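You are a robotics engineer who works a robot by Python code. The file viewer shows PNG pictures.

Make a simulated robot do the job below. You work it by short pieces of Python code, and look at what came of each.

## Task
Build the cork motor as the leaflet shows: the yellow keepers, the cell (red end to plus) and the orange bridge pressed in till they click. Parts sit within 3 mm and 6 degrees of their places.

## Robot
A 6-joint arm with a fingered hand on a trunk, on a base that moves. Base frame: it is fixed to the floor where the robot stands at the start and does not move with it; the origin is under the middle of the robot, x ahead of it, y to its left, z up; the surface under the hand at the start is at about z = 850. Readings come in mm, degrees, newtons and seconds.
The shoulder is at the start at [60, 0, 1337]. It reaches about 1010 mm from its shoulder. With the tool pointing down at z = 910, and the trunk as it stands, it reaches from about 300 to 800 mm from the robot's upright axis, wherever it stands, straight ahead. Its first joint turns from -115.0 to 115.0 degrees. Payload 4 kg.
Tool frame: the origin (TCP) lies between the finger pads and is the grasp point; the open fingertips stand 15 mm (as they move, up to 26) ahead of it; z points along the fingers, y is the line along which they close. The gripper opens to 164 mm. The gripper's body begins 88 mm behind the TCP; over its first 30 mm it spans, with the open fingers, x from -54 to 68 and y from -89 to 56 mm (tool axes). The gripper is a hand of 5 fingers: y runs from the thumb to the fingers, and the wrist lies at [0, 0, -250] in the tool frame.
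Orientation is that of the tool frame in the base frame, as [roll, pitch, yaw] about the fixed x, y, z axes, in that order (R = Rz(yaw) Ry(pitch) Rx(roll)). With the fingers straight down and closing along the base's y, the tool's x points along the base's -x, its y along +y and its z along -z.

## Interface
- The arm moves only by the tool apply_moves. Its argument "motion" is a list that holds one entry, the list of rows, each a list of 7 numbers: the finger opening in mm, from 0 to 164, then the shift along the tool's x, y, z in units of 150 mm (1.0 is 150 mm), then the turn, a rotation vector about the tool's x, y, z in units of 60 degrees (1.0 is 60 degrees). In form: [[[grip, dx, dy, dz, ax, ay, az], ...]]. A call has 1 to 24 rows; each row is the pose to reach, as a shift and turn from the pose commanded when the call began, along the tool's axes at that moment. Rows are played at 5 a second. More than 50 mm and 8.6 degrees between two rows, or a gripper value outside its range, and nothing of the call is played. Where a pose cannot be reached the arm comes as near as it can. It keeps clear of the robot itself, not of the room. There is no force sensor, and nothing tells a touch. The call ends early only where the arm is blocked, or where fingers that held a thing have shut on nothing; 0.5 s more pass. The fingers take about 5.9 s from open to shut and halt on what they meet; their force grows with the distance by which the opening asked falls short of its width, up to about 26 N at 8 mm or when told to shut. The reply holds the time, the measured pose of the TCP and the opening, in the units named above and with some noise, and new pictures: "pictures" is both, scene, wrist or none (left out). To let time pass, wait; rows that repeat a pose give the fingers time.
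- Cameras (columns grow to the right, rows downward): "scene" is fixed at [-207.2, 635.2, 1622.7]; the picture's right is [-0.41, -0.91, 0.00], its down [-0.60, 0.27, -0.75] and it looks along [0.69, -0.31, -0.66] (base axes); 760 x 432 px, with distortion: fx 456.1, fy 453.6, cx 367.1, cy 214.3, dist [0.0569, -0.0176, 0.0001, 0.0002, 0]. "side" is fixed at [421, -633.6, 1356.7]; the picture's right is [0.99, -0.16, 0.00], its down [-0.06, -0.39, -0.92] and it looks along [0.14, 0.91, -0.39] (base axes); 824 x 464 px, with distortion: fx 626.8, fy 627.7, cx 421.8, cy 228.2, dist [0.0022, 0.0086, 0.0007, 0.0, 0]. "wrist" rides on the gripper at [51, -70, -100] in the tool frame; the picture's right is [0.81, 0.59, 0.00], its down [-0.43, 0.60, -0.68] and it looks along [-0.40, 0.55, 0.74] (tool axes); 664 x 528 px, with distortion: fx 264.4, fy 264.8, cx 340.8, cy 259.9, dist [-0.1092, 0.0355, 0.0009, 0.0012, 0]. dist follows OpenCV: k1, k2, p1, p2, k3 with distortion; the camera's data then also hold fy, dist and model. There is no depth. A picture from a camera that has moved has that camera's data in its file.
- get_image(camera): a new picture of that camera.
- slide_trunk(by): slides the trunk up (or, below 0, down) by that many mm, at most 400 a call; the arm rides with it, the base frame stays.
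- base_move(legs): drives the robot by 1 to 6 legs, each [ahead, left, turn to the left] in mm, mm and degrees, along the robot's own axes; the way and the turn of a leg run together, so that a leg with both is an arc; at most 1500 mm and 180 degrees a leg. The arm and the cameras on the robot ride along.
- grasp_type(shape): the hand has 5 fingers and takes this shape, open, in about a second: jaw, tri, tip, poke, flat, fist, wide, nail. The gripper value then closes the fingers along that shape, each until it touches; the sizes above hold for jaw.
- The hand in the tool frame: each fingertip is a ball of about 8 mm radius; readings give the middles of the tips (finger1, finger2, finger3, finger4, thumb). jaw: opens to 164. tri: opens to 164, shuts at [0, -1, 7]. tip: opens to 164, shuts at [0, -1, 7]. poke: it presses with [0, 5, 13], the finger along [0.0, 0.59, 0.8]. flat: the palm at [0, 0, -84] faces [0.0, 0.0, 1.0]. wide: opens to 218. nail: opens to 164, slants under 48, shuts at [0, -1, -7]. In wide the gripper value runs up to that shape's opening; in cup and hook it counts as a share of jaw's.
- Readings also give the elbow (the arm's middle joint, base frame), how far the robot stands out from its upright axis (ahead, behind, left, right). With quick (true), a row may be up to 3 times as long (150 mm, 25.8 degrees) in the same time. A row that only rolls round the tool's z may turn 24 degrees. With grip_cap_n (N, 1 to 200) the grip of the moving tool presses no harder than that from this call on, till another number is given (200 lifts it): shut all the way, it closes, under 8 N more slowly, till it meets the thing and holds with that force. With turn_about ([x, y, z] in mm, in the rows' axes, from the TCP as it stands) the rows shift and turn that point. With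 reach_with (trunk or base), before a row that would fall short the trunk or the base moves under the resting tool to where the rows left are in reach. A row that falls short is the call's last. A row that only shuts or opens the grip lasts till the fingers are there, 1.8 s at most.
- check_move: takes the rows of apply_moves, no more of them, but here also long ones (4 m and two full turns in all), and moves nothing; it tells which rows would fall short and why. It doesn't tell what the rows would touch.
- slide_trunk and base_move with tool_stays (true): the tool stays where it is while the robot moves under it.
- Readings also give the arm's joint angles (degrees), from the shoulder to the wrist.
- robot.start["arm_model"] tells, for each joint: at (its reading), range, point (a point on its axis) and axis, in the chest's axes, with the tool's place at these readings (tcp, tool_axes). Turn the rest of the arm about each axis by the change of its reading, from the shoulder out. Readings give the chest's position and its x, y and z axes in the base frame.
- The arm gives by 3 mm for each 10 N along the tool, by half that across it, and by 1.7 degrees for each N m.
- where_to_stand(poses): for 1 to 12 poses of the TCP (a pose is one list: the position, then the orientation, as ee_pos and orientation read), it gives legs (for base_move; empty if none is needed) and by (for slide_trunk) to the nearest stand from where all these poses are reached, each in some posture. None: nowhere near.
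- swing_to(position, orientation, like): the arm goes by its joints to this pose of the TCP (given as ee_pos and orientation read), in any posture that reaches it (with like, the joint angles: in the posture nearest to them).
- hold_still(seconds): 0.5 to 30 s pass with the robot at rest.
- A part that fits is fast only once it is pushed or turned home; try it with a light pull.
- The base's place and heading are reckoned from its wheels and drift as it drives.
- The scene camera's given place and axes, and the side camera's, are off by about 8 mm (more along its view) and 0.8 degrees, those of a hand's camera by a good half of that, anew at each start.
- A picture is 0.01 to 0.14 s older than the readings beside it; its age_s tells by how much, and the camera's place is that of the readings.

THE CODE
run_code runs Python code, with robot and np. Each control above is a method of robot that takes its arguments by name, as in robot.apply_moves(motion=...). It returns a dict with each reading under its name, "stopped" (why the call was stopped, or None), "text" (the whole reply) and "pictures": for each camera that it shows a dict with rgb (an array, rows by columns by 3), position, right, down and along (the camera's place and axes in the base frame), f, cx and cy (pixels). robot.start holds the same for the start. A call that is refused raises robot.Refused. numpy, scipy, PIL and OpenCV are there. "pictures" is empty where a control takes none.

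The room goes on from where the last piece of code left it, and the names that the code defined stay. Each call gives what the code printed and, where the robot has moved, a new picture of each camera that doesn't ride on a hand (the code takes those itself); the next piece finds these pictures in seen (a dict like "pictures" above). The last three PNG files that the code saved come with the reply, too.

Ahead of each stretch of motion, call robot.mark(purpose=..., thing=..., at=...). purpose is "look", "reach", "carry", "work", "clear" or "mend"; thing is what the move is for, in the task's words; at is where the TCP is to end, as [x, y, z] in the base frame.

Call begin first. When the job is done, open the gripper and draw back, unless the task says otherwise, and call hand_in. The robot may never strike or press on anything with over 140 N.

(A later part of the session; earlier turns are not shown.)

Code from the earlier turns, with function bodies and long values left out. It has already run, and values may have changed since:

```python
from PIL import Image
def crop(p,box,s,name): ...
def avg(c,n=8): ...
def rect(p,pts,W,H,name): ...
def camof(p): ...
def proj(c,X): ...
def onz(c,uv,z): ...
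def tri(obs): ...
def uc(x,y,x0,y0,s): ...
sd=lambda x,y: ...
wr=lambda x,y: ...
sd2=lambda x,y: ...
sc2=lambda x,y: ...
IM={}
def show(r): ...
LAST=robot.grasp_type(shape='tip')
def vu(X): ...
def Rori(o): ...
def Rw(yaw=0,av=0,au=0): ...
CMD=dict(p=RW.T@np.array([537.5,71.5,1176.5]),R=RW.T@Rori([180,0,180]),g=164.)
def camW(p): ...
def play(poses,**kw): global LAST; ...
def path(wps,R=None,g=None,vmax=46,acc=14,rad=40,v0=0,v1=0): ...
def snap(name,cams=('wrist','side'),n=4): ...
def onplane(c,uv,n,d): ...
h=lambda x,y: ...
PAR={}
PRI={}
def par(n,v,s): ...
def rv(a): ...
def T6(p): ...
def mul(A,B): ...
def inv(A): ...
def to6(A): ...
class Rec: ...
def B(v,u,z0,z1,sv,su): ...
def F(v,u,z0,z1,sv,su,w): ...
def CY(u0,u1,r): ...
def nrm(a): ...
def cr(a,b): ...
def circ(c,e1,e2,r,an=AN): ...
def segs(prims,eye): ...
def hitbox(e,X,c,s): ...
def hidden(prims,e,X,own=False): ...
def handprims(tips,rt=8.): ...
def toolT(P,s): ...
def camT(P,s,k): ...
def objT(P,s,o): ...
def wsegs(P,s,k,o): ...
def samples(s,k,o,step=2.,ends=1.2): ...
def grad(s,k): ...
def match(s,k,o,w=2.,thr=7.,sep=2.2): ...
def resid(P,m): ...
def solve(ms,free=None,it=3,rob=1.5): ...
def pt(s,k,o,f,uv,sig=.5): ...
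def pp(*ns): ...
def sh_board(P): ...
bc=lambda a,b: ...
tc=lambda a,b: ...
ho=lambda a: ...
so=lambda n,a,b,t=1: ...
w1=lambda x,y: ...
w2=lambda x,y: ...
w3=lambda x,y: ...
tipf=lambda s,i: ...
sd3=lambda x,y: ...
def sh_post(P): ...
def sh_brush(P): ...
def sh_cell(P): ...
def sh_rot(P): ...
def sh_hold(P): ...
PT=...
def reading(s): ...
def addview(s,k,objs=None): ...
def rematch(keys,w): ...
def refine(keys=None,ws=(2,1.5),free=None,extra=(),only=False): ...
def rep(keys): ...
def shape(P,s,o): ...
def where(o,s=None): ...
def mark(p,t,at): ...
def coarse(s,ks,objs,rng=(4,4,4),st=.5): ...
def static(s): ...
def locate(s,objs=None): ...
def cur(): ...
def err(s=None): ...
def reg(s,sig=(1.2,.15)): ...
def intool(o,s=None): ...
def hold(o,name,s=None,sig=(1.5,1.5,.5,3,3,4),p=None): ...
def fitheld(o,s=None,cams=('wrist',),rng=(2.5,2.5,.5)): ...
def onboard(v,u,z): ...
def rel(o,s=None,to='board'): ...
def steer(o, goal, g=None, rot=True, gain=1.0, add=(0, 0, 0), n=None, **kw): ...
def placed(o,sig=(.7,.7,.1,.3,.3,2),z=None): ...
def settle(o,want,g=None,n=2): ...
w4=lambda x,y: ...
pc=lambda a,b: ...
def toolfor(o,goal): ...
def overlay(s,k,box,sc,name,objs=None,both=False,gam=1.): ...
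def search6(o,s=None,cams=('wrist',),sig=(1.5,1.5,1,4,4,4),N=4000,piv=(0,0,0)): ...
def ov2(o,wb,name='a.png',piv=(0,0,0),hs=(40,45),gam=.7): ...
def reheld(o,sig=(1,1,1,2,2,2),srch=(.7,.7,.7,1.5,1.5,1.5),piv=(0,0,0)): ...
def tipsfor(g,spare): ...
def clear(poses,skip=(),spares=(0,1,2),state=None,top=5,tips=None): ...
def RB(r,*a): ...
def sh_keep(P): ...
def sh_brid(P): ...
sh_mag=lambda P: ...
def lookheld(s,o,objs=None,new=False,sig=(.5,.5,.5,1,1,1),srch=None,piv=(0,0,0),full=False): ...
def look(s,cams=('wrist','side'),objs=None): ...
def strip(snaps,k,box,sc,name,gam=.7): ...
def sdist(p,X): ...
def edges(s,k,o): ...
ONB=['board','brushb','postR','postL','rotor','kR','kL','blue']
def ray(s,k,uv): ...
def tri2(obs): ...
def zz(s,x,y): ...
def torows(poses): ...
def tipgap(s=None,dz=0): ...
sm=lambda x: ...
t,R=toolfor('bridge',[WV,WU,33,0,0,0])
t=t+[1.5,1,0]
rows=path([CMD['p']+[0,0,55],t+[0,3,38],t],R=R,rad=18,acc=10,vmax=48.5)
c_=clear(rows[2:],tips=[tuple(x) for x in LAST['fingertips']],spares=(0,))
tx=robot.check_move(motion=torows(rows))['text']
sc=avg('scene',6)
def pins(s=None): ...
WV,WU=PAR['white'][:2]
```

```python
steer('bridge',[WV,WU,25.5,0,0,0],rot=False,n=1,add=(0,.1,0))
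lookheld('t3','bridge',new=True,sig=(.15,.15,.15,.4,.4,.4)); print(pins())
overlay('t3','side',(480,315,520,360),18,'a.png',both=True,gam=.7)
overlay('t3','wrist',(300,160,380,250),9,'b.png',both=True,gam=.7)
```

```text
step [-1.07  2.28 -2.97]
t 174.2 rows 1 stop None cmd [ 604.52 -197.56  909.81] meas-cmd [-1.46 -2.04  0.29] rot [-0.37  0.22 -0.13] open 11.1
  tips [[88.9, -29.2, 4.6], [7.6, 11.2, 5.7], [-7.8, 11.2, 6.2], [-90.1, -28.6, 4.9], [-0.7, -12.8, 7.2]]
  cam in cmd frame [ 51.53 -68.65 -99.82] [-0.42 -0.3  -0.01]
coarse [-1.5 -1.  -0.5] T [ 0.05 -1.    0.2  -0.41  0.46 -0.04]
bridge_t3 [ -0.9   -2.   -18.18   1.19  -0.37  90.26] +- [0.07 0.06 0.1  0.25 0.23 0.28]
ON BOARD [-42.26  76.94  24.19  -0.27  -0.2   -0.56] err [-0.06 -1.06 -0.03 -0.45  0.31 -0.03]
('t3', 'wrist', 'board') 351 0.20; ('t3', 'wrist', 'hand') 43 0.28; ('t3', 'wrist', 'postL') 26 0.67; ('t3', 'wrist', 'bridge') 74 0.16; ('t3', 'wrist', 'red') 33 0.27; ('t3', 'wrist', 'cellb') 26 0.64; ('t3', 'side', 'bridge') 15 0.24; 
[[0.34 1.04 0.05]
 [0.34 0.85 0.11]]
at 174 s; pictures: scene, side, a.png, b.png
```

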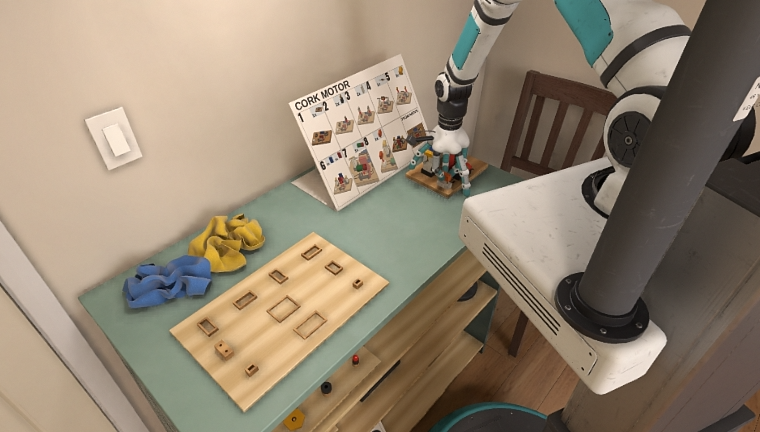

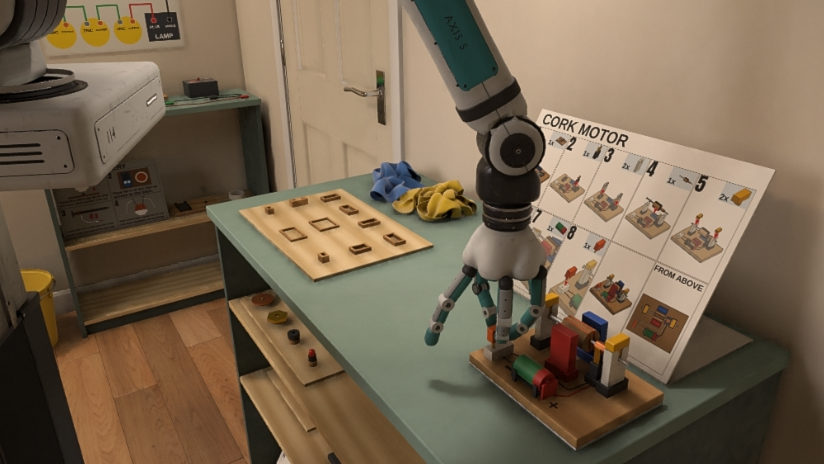

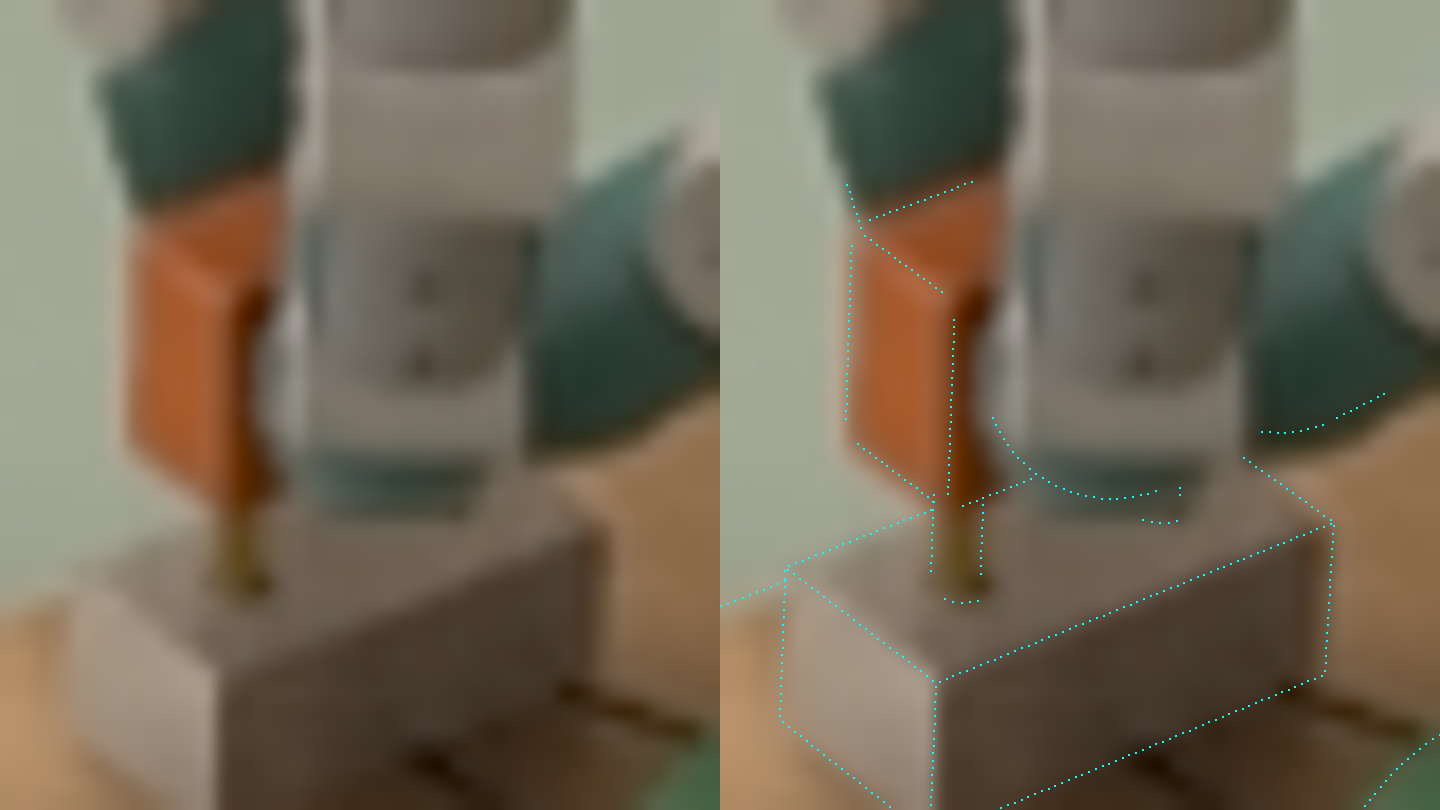

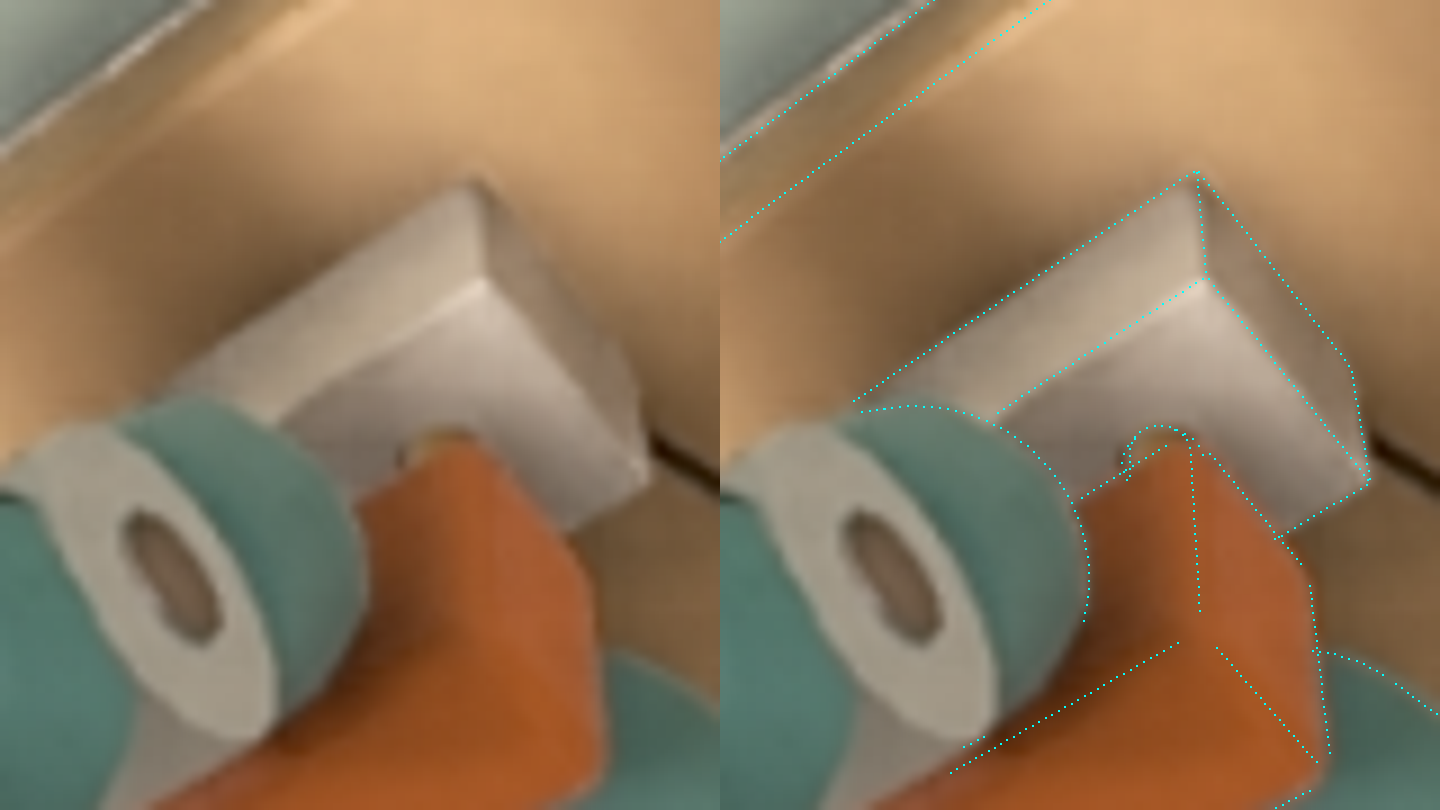

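```python
p0=CMD['p'].copy(); R=CMD['R']
play([(p0+[-.3,-.7,-.2],R,0),(p0+[-.3,-.75,-1.6],R,0),(p0+[-.3,-.75,-3.5],R,0)])
lookheld('t4','bridge',new=True,sig=(.4,.4,.5,1,1,.6)); print(pins())
overlay('t4','side',(480,315,520,360),18,'a.png',both=True,gam=.7)
overlay('t4','wrist',(300,160,380,250),9,'b.png',both=True,gam=.7)
```

```text
t 175.1 rows 3 stop None cmd [ 604.22 -198.31  906.31] meas-cmd [-1.74 -2.13  1.19] rot [-0.37  0.22 -0.23] open 11.1
  tips [[88.9, -29.2, 4.6], [7.6, 11.2, 5.7], [-7.8, 11.2, 6.2], [-90.1, -28.6, 4.9], [-0.7, -12.8, 7.2]]
  cam in cmd frame [  50.32  -69.71 -100.11] [-0.26 -0.36  0.06]
coarse [-2.  -1.5 -0.5] T [-0.12 -1.03  0.31 -0.26  0.32 -0.06]
bridge_t4 [ -0.88  -1.97 -17.98   0.32  -1.04  89.89] +- [0.14 0.12 0.15 0.56 0.5  0.36]
ON BOARD [-42.63  76.27  21.18  -1.1   -0.08  -0.99] err [-0.15 -1.03  0.26 -0.28  0.31 -0.09]
('t4', 'wrist', 'board') 342 0.23; ('t4', 'wrist', 'hand') 40 0.21; ('t4', 'wrist', 'postL') 16 0.35; ('t4', 'wrist', 'bridge') 61 0.16; ('t4', 'wrist', 'red') 34 0.26; ('t4', 'wrist', 'cellb') 25 0.41; ('t4', 'side', 'bridge') 15 0.26; 
[[-0.06  0.28 -2.94]
 [-0.06 -0.04 -2.92]]
at 175 s; pictures: scene, side, a.png, b.png
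```

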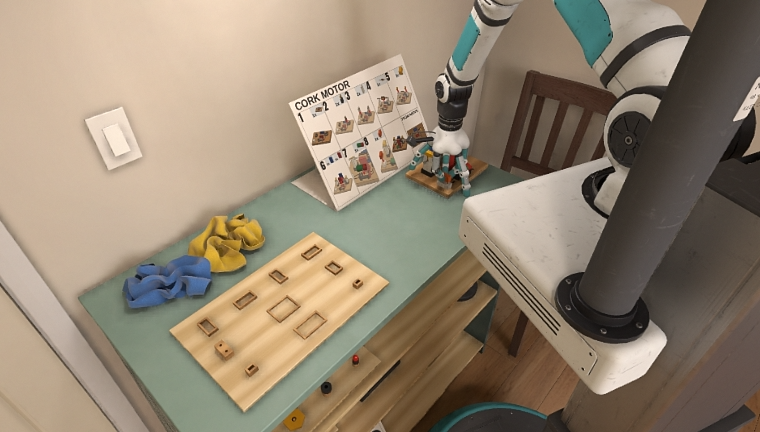

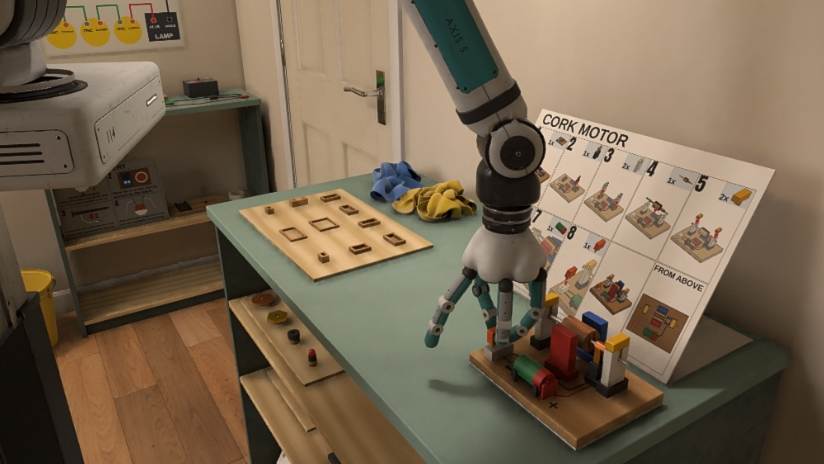

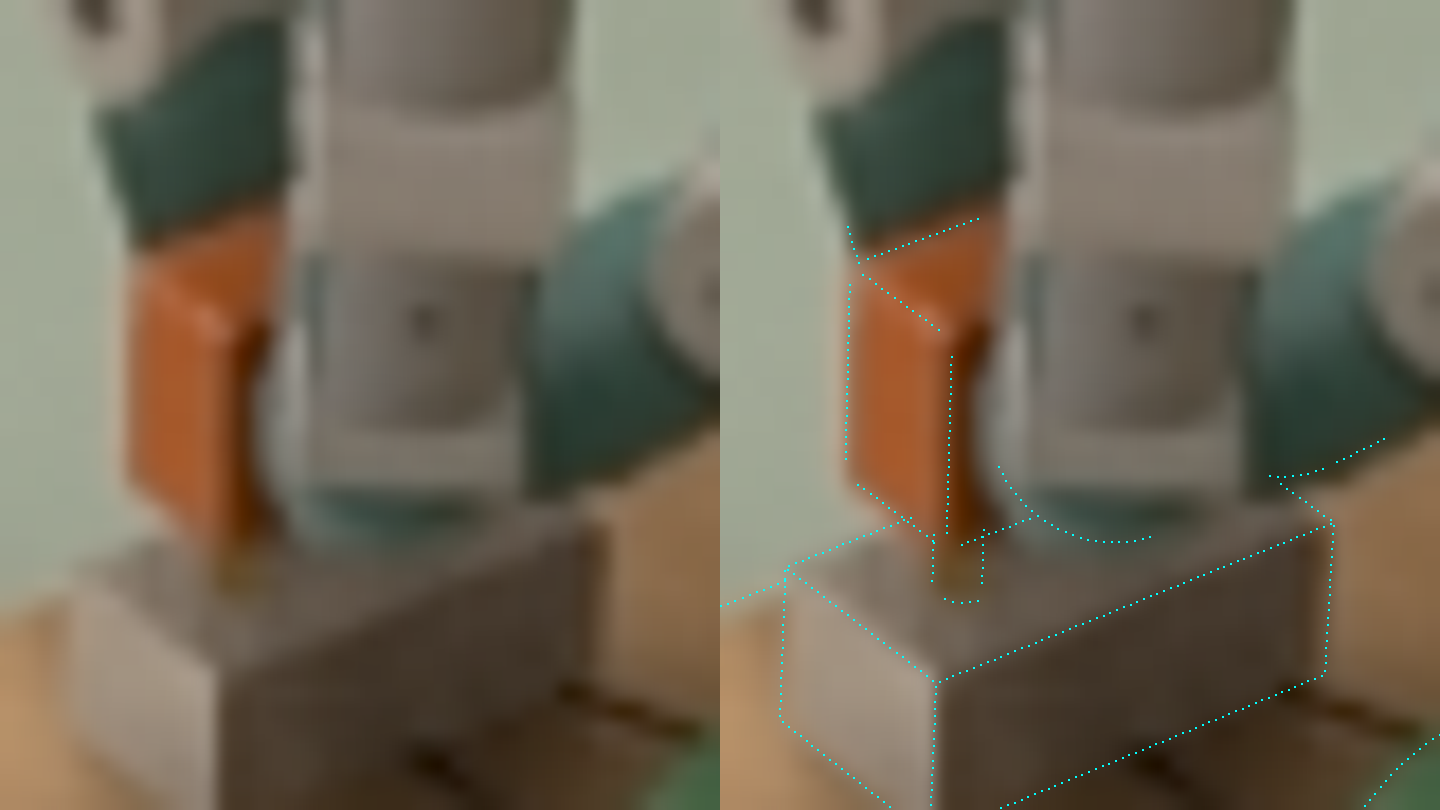

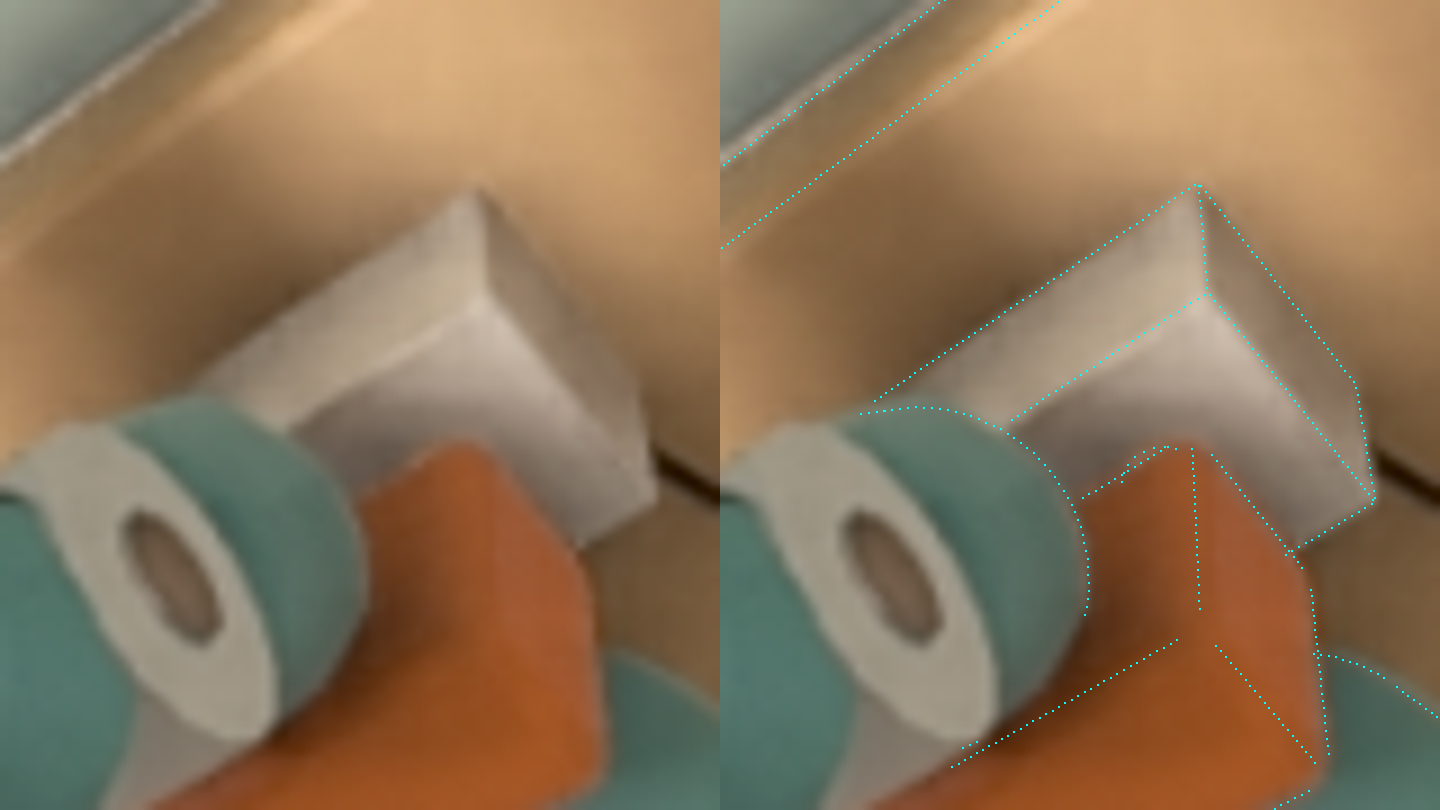

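```python
p0=CMD['p'].copy(); R=CMD['R']
print(clear([(p0+[0,-1,-9],R,11)],skip=('bridge',),tips=[tuple(x) for x in LAST['fingertips']],spares=(0,)))
mark('work','orange bridge',p0+[0,0,-14.2])
play([(p0+[0,-.1,-z],R,0) for z in (2.5,5.5,8.5,11.5,14.2)],grip_cap_n=24)
lookheld('t5','bridge',new=True,sig=(.7,.7,1,2,2,1),srch=(.7,.7,1,2,2,1),piv=(0,0,10)); print(pins(),tipgap())
overlay('t5','side',(480,320,520,365),18,'a.png',both=True,gam=.7)
overlay('t5','wrist',(295,165,385,280),7,'b.png',both=True,gam=.7)
```

```text
[('board', (1.3, 'th', 2)), ('red', (8.1, 'f2', 0)), ('rotor', (14.7, 'f1', 1)), ('kL', (16.9, 'f2', 0)), ('cellb', (17.0, 'f3', 1))]
t 176.3 rows 5 stop None cmd [ 604.22 -198.41  892.11] meas-cmd [-1.11 -0.55  6.39] rot [-0.47  0.02 -0.03] open 12.1
  tips [[88.9, -29.2, 4.6], [6.8, 11.3, 4.3], [-6.6, 10.8, 5.2], [-89.0, -28.7, 5.0], [-0.3, -11.9, 6.8]]
  cam in cmd frame [  51.03  -69.77 -106.82] [-0.43 -0.12  0.02]
coarse [-2.   0.  -1.5] T [ 0.38 -0.84  6.41 -0.41 -0.01 -0.06]
search [ -1.23  -2.33 -16.63   2.93   4.25  88.11]
bridge_t5 [ -0.6   -2.46 -16.63  -0.23   2.31  88.59] +- [0.17 0.14 0.17 0.54 0.5  0.4 ]
ON BOARD [-42.58  75.83  14.17   0.5    2.19  -2.27] err [ 0.31 -1.04  6.1  -0.49  0.11 -0.05]
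('t5', 'wrist', 'board') 313 0.24; ('t5', 'wrist', 'hand') 40 0.33; ('t5', 'wrist', 'postL') 30 0.35; ('t5', 'wrist', 'bridge') 69 0.21; ('t5', 'wrist', 'red') 27 0.30; ('t5', 'wrist', 'cellb') 29 0.43; ('t5', 'side', 'bridge') 11 0.21; 
[[ -0.41   0.36  -9.57]
 [ -0.44  -0.39 -10.3 ]] [17.3  4.8  4.6 52.8  2.5]
at 176 s; pictures: scene, side, a.png, b.png
```

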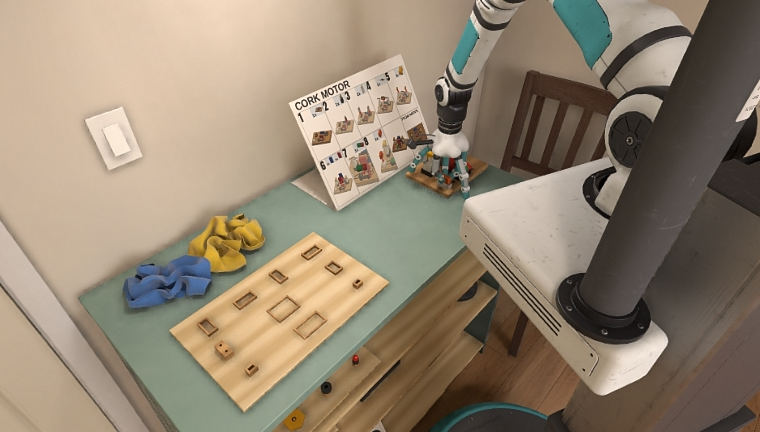

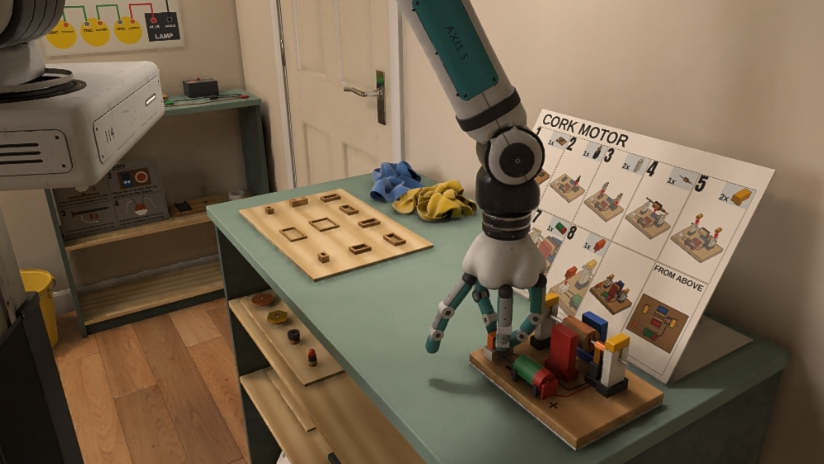

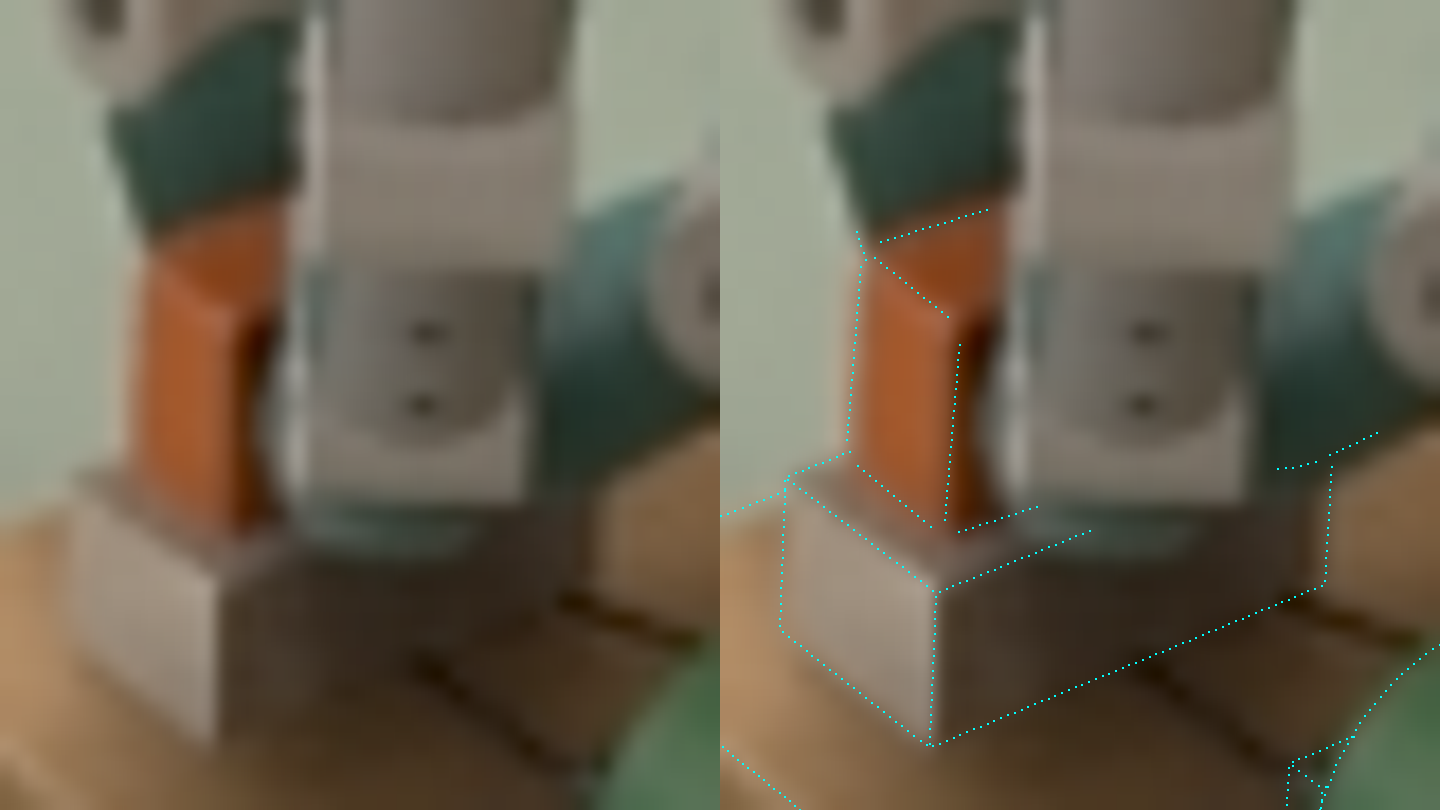

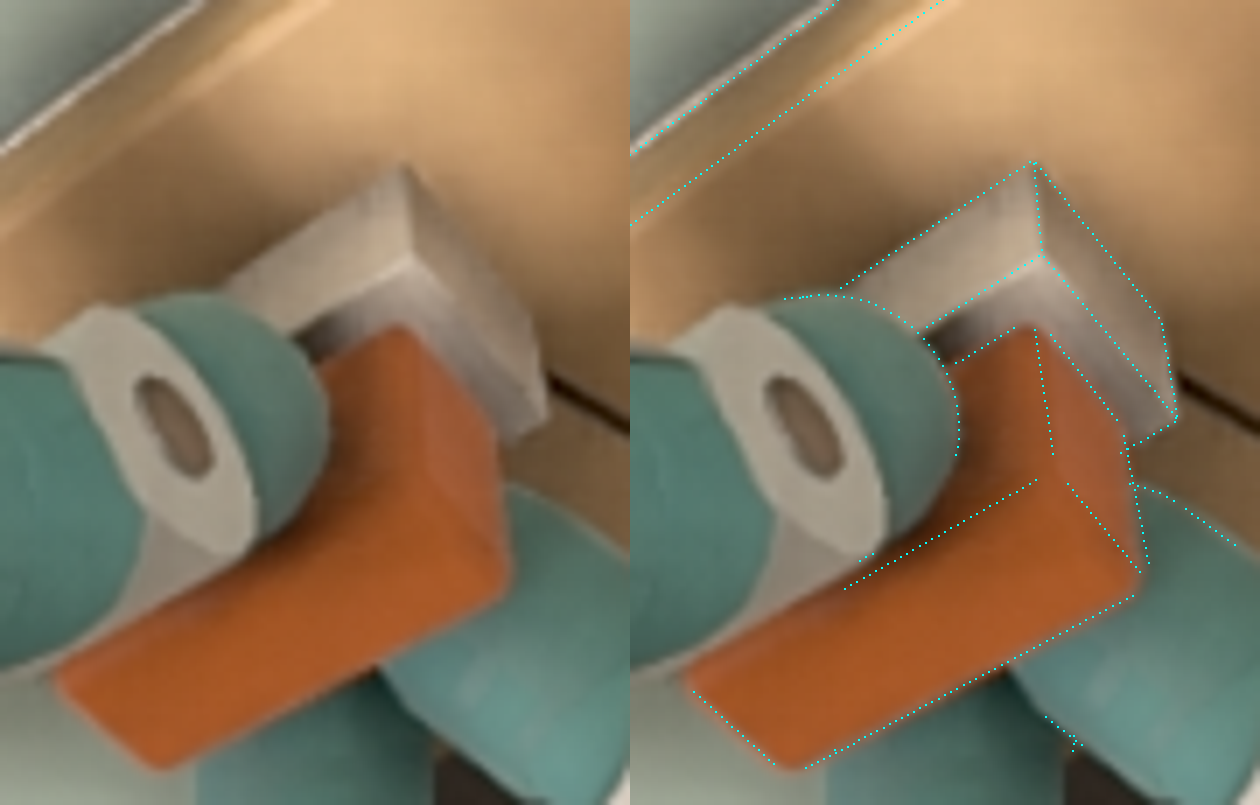

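```python
p0=CMD['p'].copy(); R=CMD['R']; d=np.array([.2,0,9.4])
mark('work','orange bridge',p0+d)
play([(p0+d*f,R,0) for f in (.4,.75,1)])
lookheld('t6','bridge',new=True,sig=(.7,.7,1,2,2,1),srch=(.7,.7,1,2,2,1),piv=(0,0,10)); print(pins(),tipgap())
strip(['t5','t6'],'side',(480,320,520,365),18,'a.png')
overlay('t6','wrist',(295,165,385,280),7,'b.png',both=True,gam=.7)
```

```text
t 177.3 rows 3 stop None cmd [ 604.42 -198.41  901.51] meas-cmd [-0.32 -0.76 -1.81] rot [-0.27  0.32 -0.03] open 12.0
  tips [[88.9, -29.2, 4.6], [6.8, 11.3, 6.2], [-6.6, 10.8, 5.2], [-89.0, -28.7, 5.0], [-0.3, -11.9, 6.8]]
  cam in cmd frame [ 50.95 -68.4  -97.41] [-0.37 -0.42  0.01]
coarse [-1.  -0.5 -1. ] T [ 0.15 -0.83 -2.1  -0.24  0.19 -0.01]
search [ -1.01  -2.04 -16.9    0.13   1.37  87.65]
bridge_t6 [ -0.36  -2.51 -17.58  -0.93   1.77  88.11] +- [0.17 0.13 0.16 0.56 0.53 0.39]
ON BOARD [-42.73  75.73  14.17  -0.1    2.5   -2.78] err [ 0.09 -0.94 -2.37 -0.29  0.31 -0.09]
('t6', 'wrist', 'board') 317 0.30; ('t6', 'wrist', 'hand') 37 0.29; ('t6', 'wrist', 'postL') 22 0.40; ('t6', 'wrist', 'bridge') 70 0.21; ('t6', 'wrist', 'red') 25 0.35; ('t6', 'wrist', 'cellb') 29 0.45; ('t6', 'side', 'bridge') 11 0.20; 
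[[ -0.61   0.24  -9.52]
 [ -0.65  -0.68 -10.35]] [18.   4.2  5.5 53.4  3.5]
at 177 s; pictures: scene, side, a.png, b.png
```

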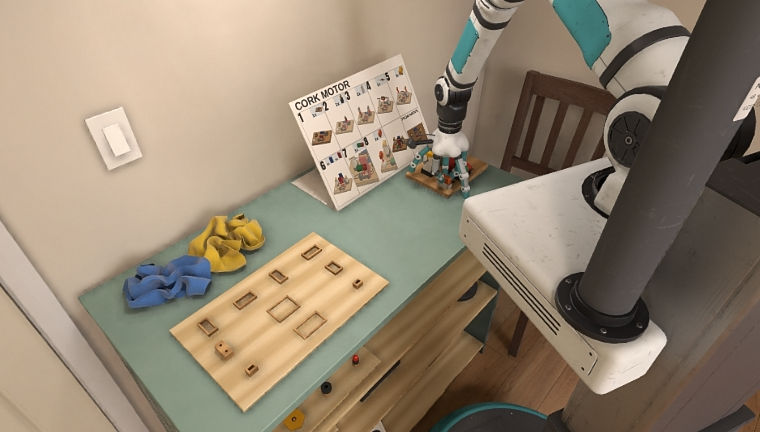

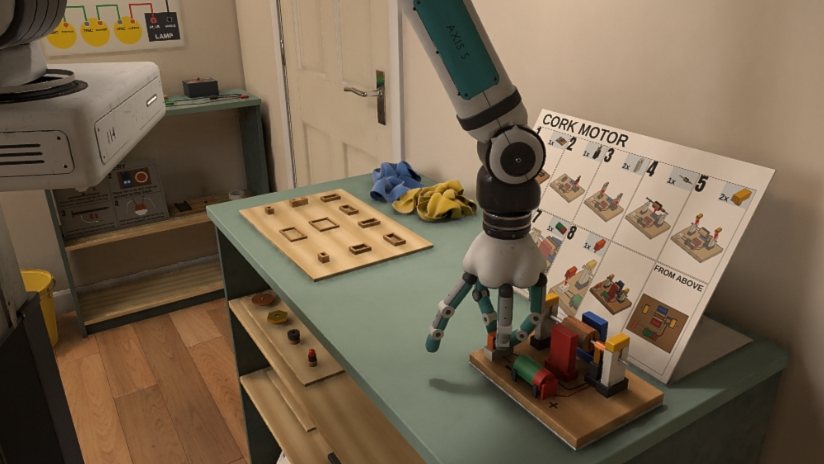

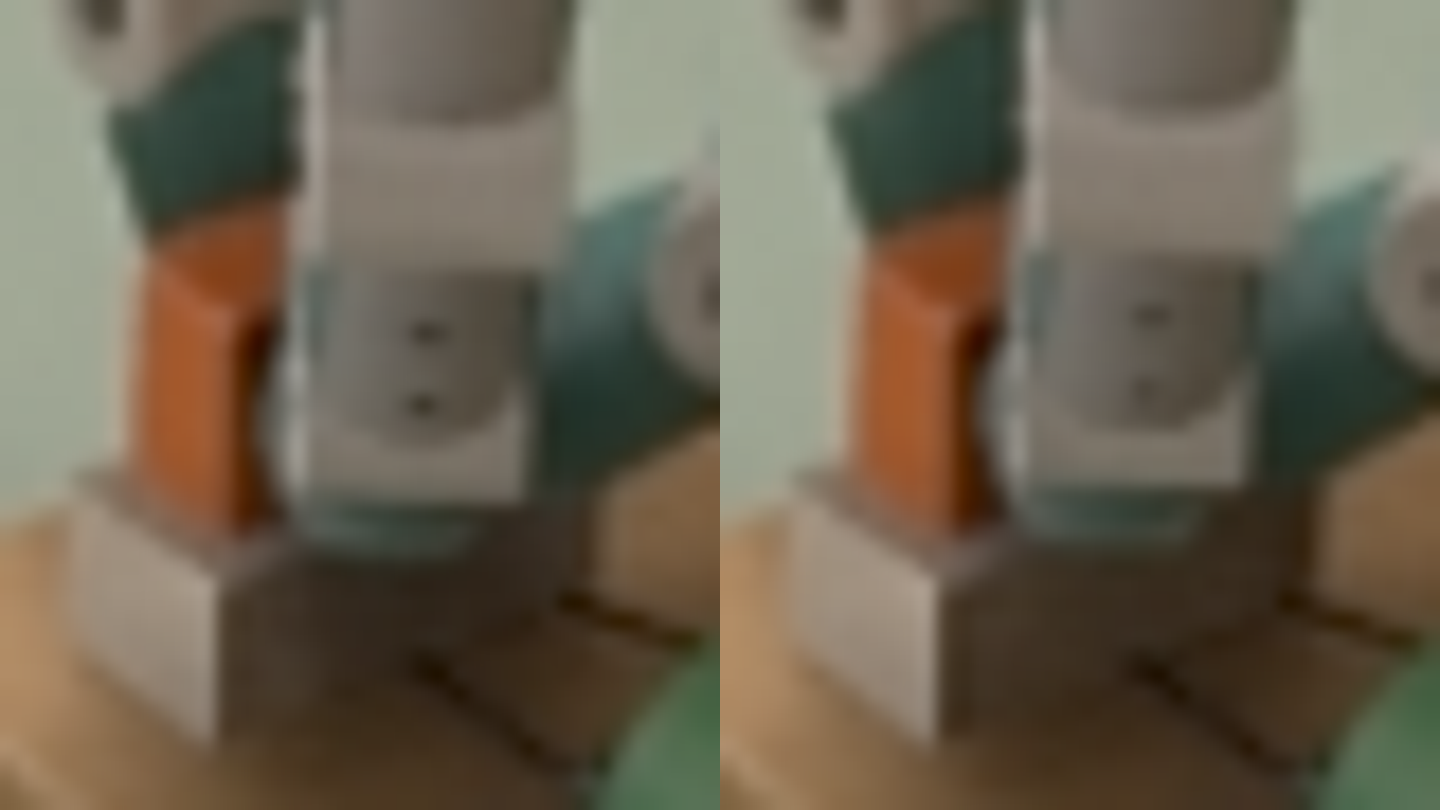

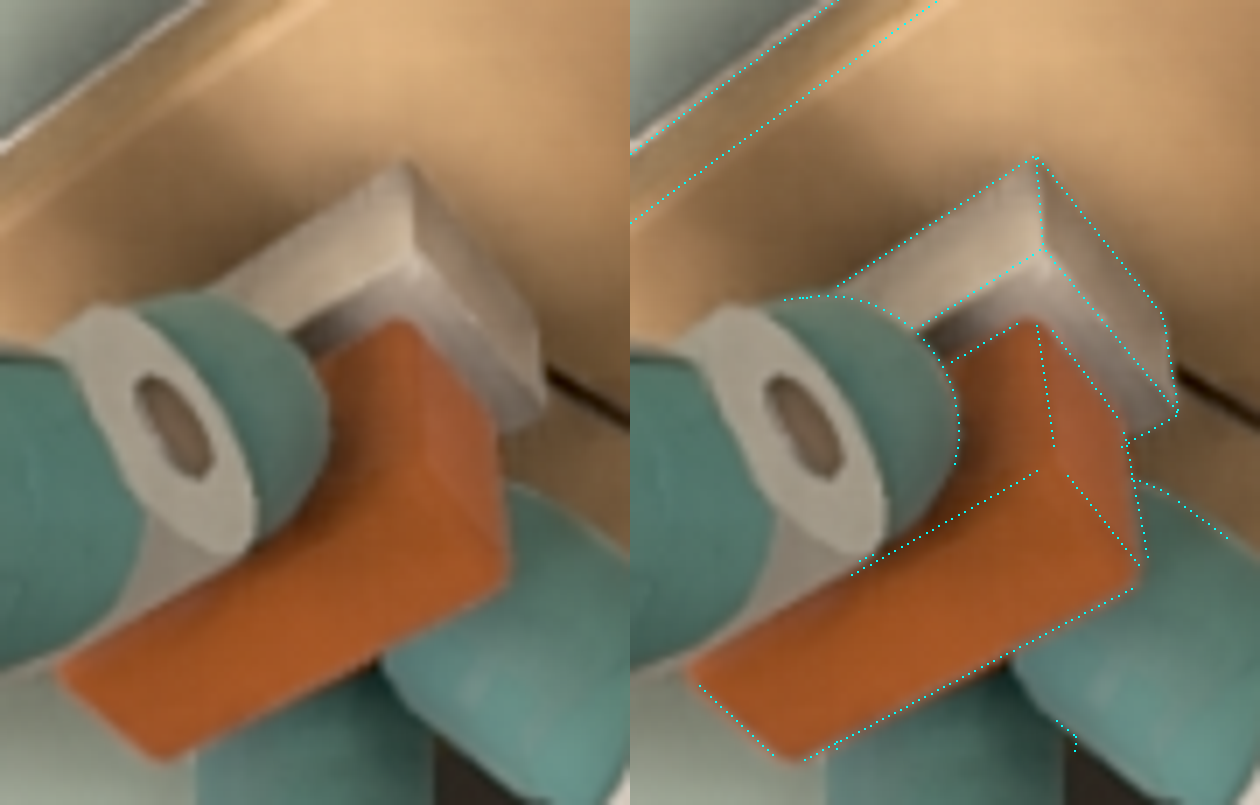

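```python
placed('bridge',sig=(.7,.7,1,3,3,3)); ONB.append('bridge')
p0=CMD['p'].copy(); pe=p0+[-35,25,135]
mark('clear','orange bridge',pe)
r=play([(p0,CMD['R'],23)]); assert r['opening']>19
rows=path([p0+[0,0,55],pe],g=60,rad=20,acc=12)
rows=[(p,R,23 if i<2 else 60) for i,(p,R,g) in enumerate(rows)]
print([clear([x],top=1) for x in rows]); play(rows)
look('u1',objs=ONB)
addview('u1','side',ONB); refine([('u1','wrist'),('u1','side')],ws=(2,1.5,1.2),extra=PT)
for o in ONB[1:]: print(o,np.round(rel(o),2))
overlay('u1','side',(460,280,670,450),4,'a.png',both=True,gam=.8); overlay('u1','wrist',(0,0,664,528),2,'b.png',gam=.8)
```

```text
t 178.8 rows 1 stop None cmd [ 604.42 -198.41  901.51] meas-cmd [-1.48 -0.7  -0.11] rot [-0.37  0.12 -0.03] open 23.3
  tips [[102.6, -32.7, -2.8], [11.1, 15.5, 6.8], [-10.6, 16.3, 6.5], [-102.6, -33.0, -3.0], [0.1, -19.1, 7.1]]
[[('bridge', (-0.1, 'f2', 2))], [('bridge', (13.6, 'f3', 2))], [('kL', (25.1, 'f2', 2))], [('kL', (54.9, 'f2', 2))], [('kL', (80.5, 'f2', 2))], [('kL', (96.1, 'f1', 2))], [('kL', (101.0, 'f1', 2))]]
t 180.7 rows 7 stop None cmd [ 569.42 -173.41 1036.51] meas-cmd [0.91 0.63 3.49] rot [-0.37  0.12 -0.03] open 59.8
  tips [[113.2, -37.7, -11.0], [22.1, 30.7, 6.1], [-22.7, 29.8, 5.6], [-113.6, -36.7, -11.0], [-0.2, -37.6, 7.2]]
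  cam in cmd frame [  52.5   -70.14 -104.03] [-0.41 -0.36 -0.02]
coarse [0.  1.  0.5] T [ 1.15  0.61  2.66 -0.35  0.24 -0.11]
brushb [ 24.99 -38.63  -0.16   0.09  -0.44   0.15]
postR [ 25.51 -59.14  -0.28   0.53  -0.1    0.1 ]
postL [26.36 60.62 -0.25  0.46 -0.55 -0.92]
rotor [25.77  1.01 47.94  0.22  0.    0.04]
kR [ 25.4  -60.02  61.55  -3.1   -1.93   1.65]
kL [25.85 59.84 61.59 -2.78 -2.21 -0.35]
blue [52.37 -0.56  0.27 -0.43 -0.62  0.11]
red [-1.16 -0.16  0.37  0.11 -0.48  0.15]
cellb [-48.45   0.66  16.46  -0.03 -21.5    0.54]
bridge [-42.6   75.69  14.3   -1.01   0.48  -1.22]
at 181 s; pictures: scene, side, a.png, b.png
```

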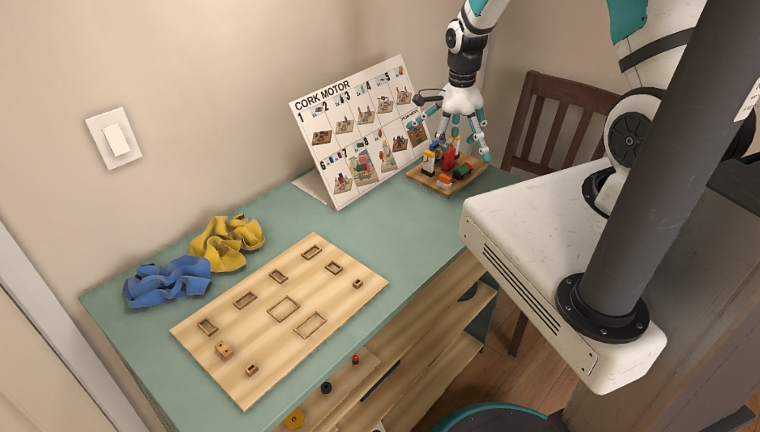

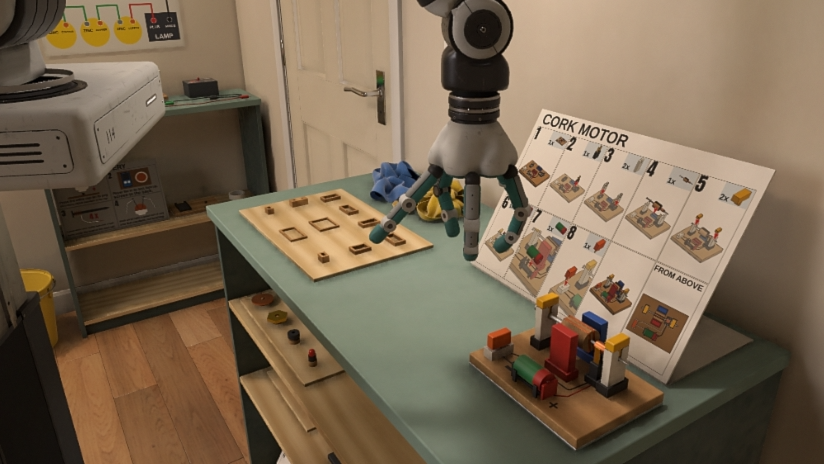

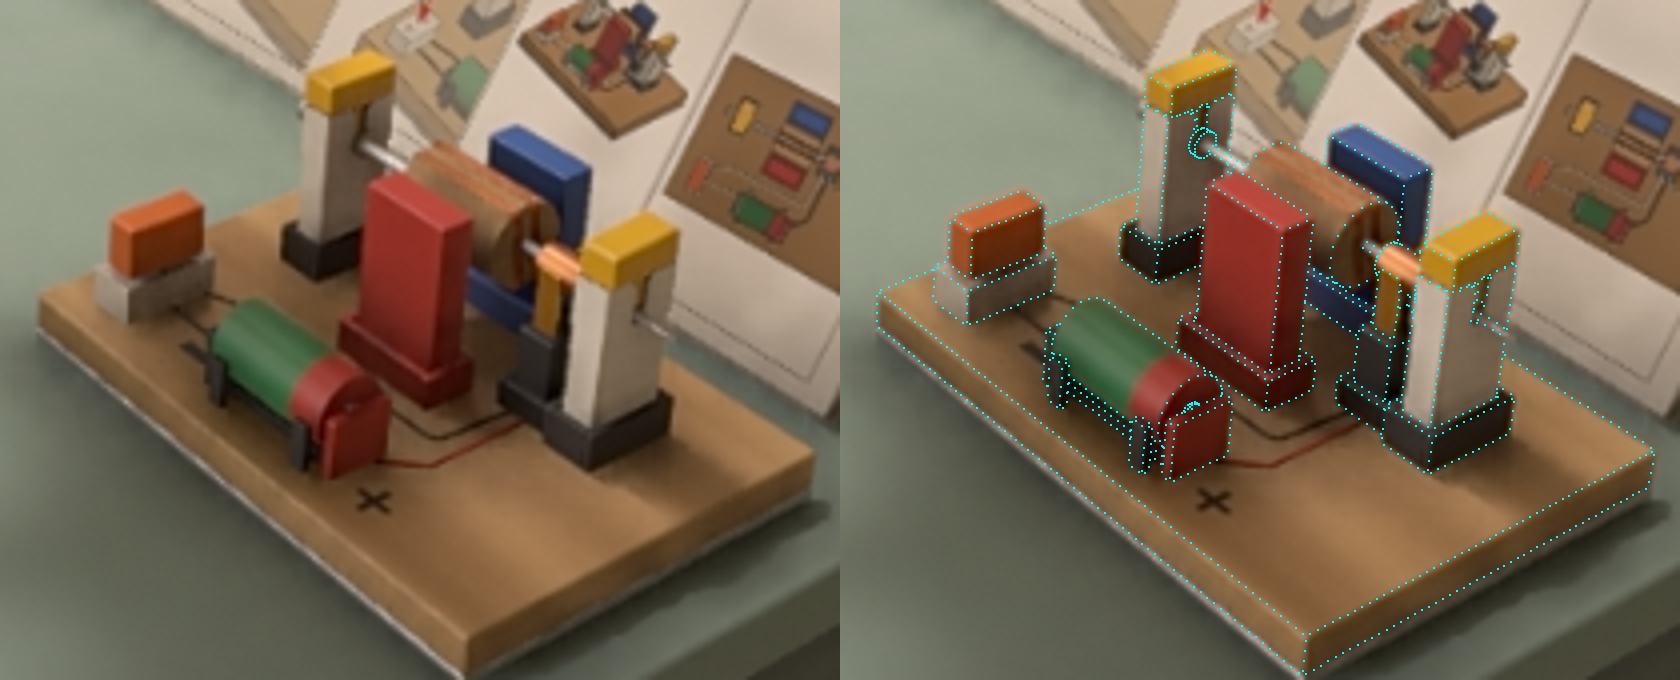

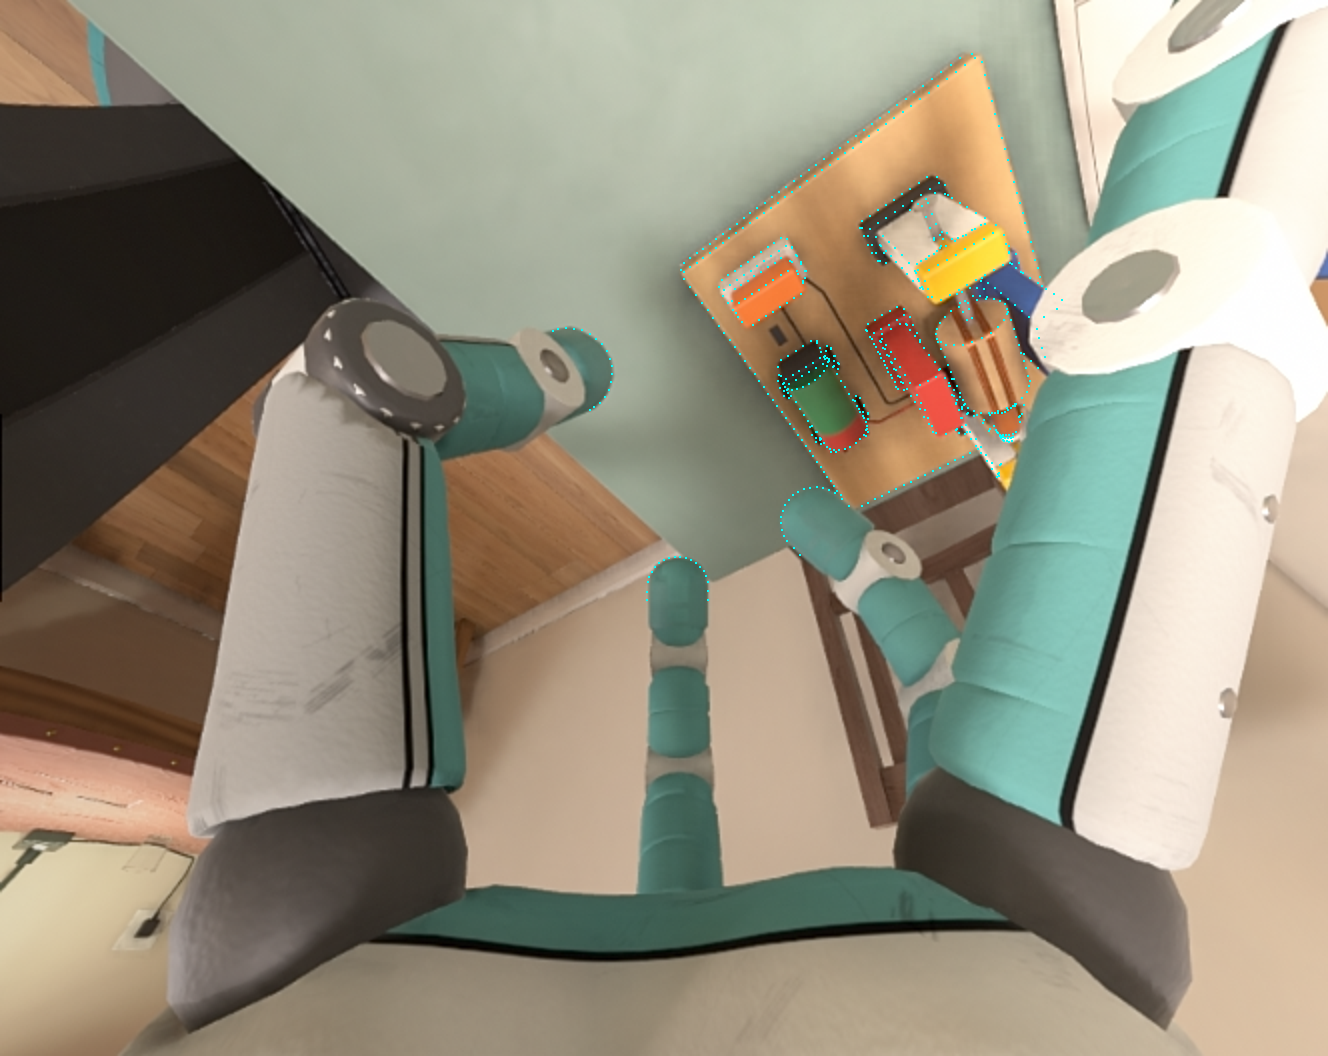

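```python
pp('kL_P');pp('kR_P')
ims=[]
for s,k,o,w in [('u1','wrist','kL',34),('u1','side','kL',26),('u1','side','kR',26)]:
    uv=proj(camT(PAR,s,k),objT(PAR,s,o)[1])[0]; overlay(s,k,(uv[0]-w,uv[1]-w,uv[0]+w,uv[1]+w),250/w,'t1.bmp',both=True,gam=1); ims.append(Image.open('t1.bmp').copy())
z=Image.new('RGB',(1500,1000))
for i,m in enumerate(ims): z.paste(m.crop((0,0,m.width//2,500)),(500*i,0)); z.paste(m.crop((m.width//2,0,m.width,500)),(500*i,500))
z.save('a.png')
a=robot.start['pictures']['scene']['rgb']; b_=robot.get_image(camera='scene')['pictures']['scene']['rgb']
Image.fromarray(np.hstack([a,b_])).save('b.png')
crop(IM['u1']['side'],(570,250,710,450),5,'c.png')
```

```text
kL_P [ 0.09 -0.29 61.84 -3.22 -1.69  0.59] +- [0.08 0.09 0.11 0.46 0.33 0.37]
kR_P [ 0.   -0.32 61.84 -3.63 -1.83  1.56] +- [0.25 0.2  0.22 0.47 0.31 0.33]
at 181 s; pictures: a.png, b.png, c.png
```

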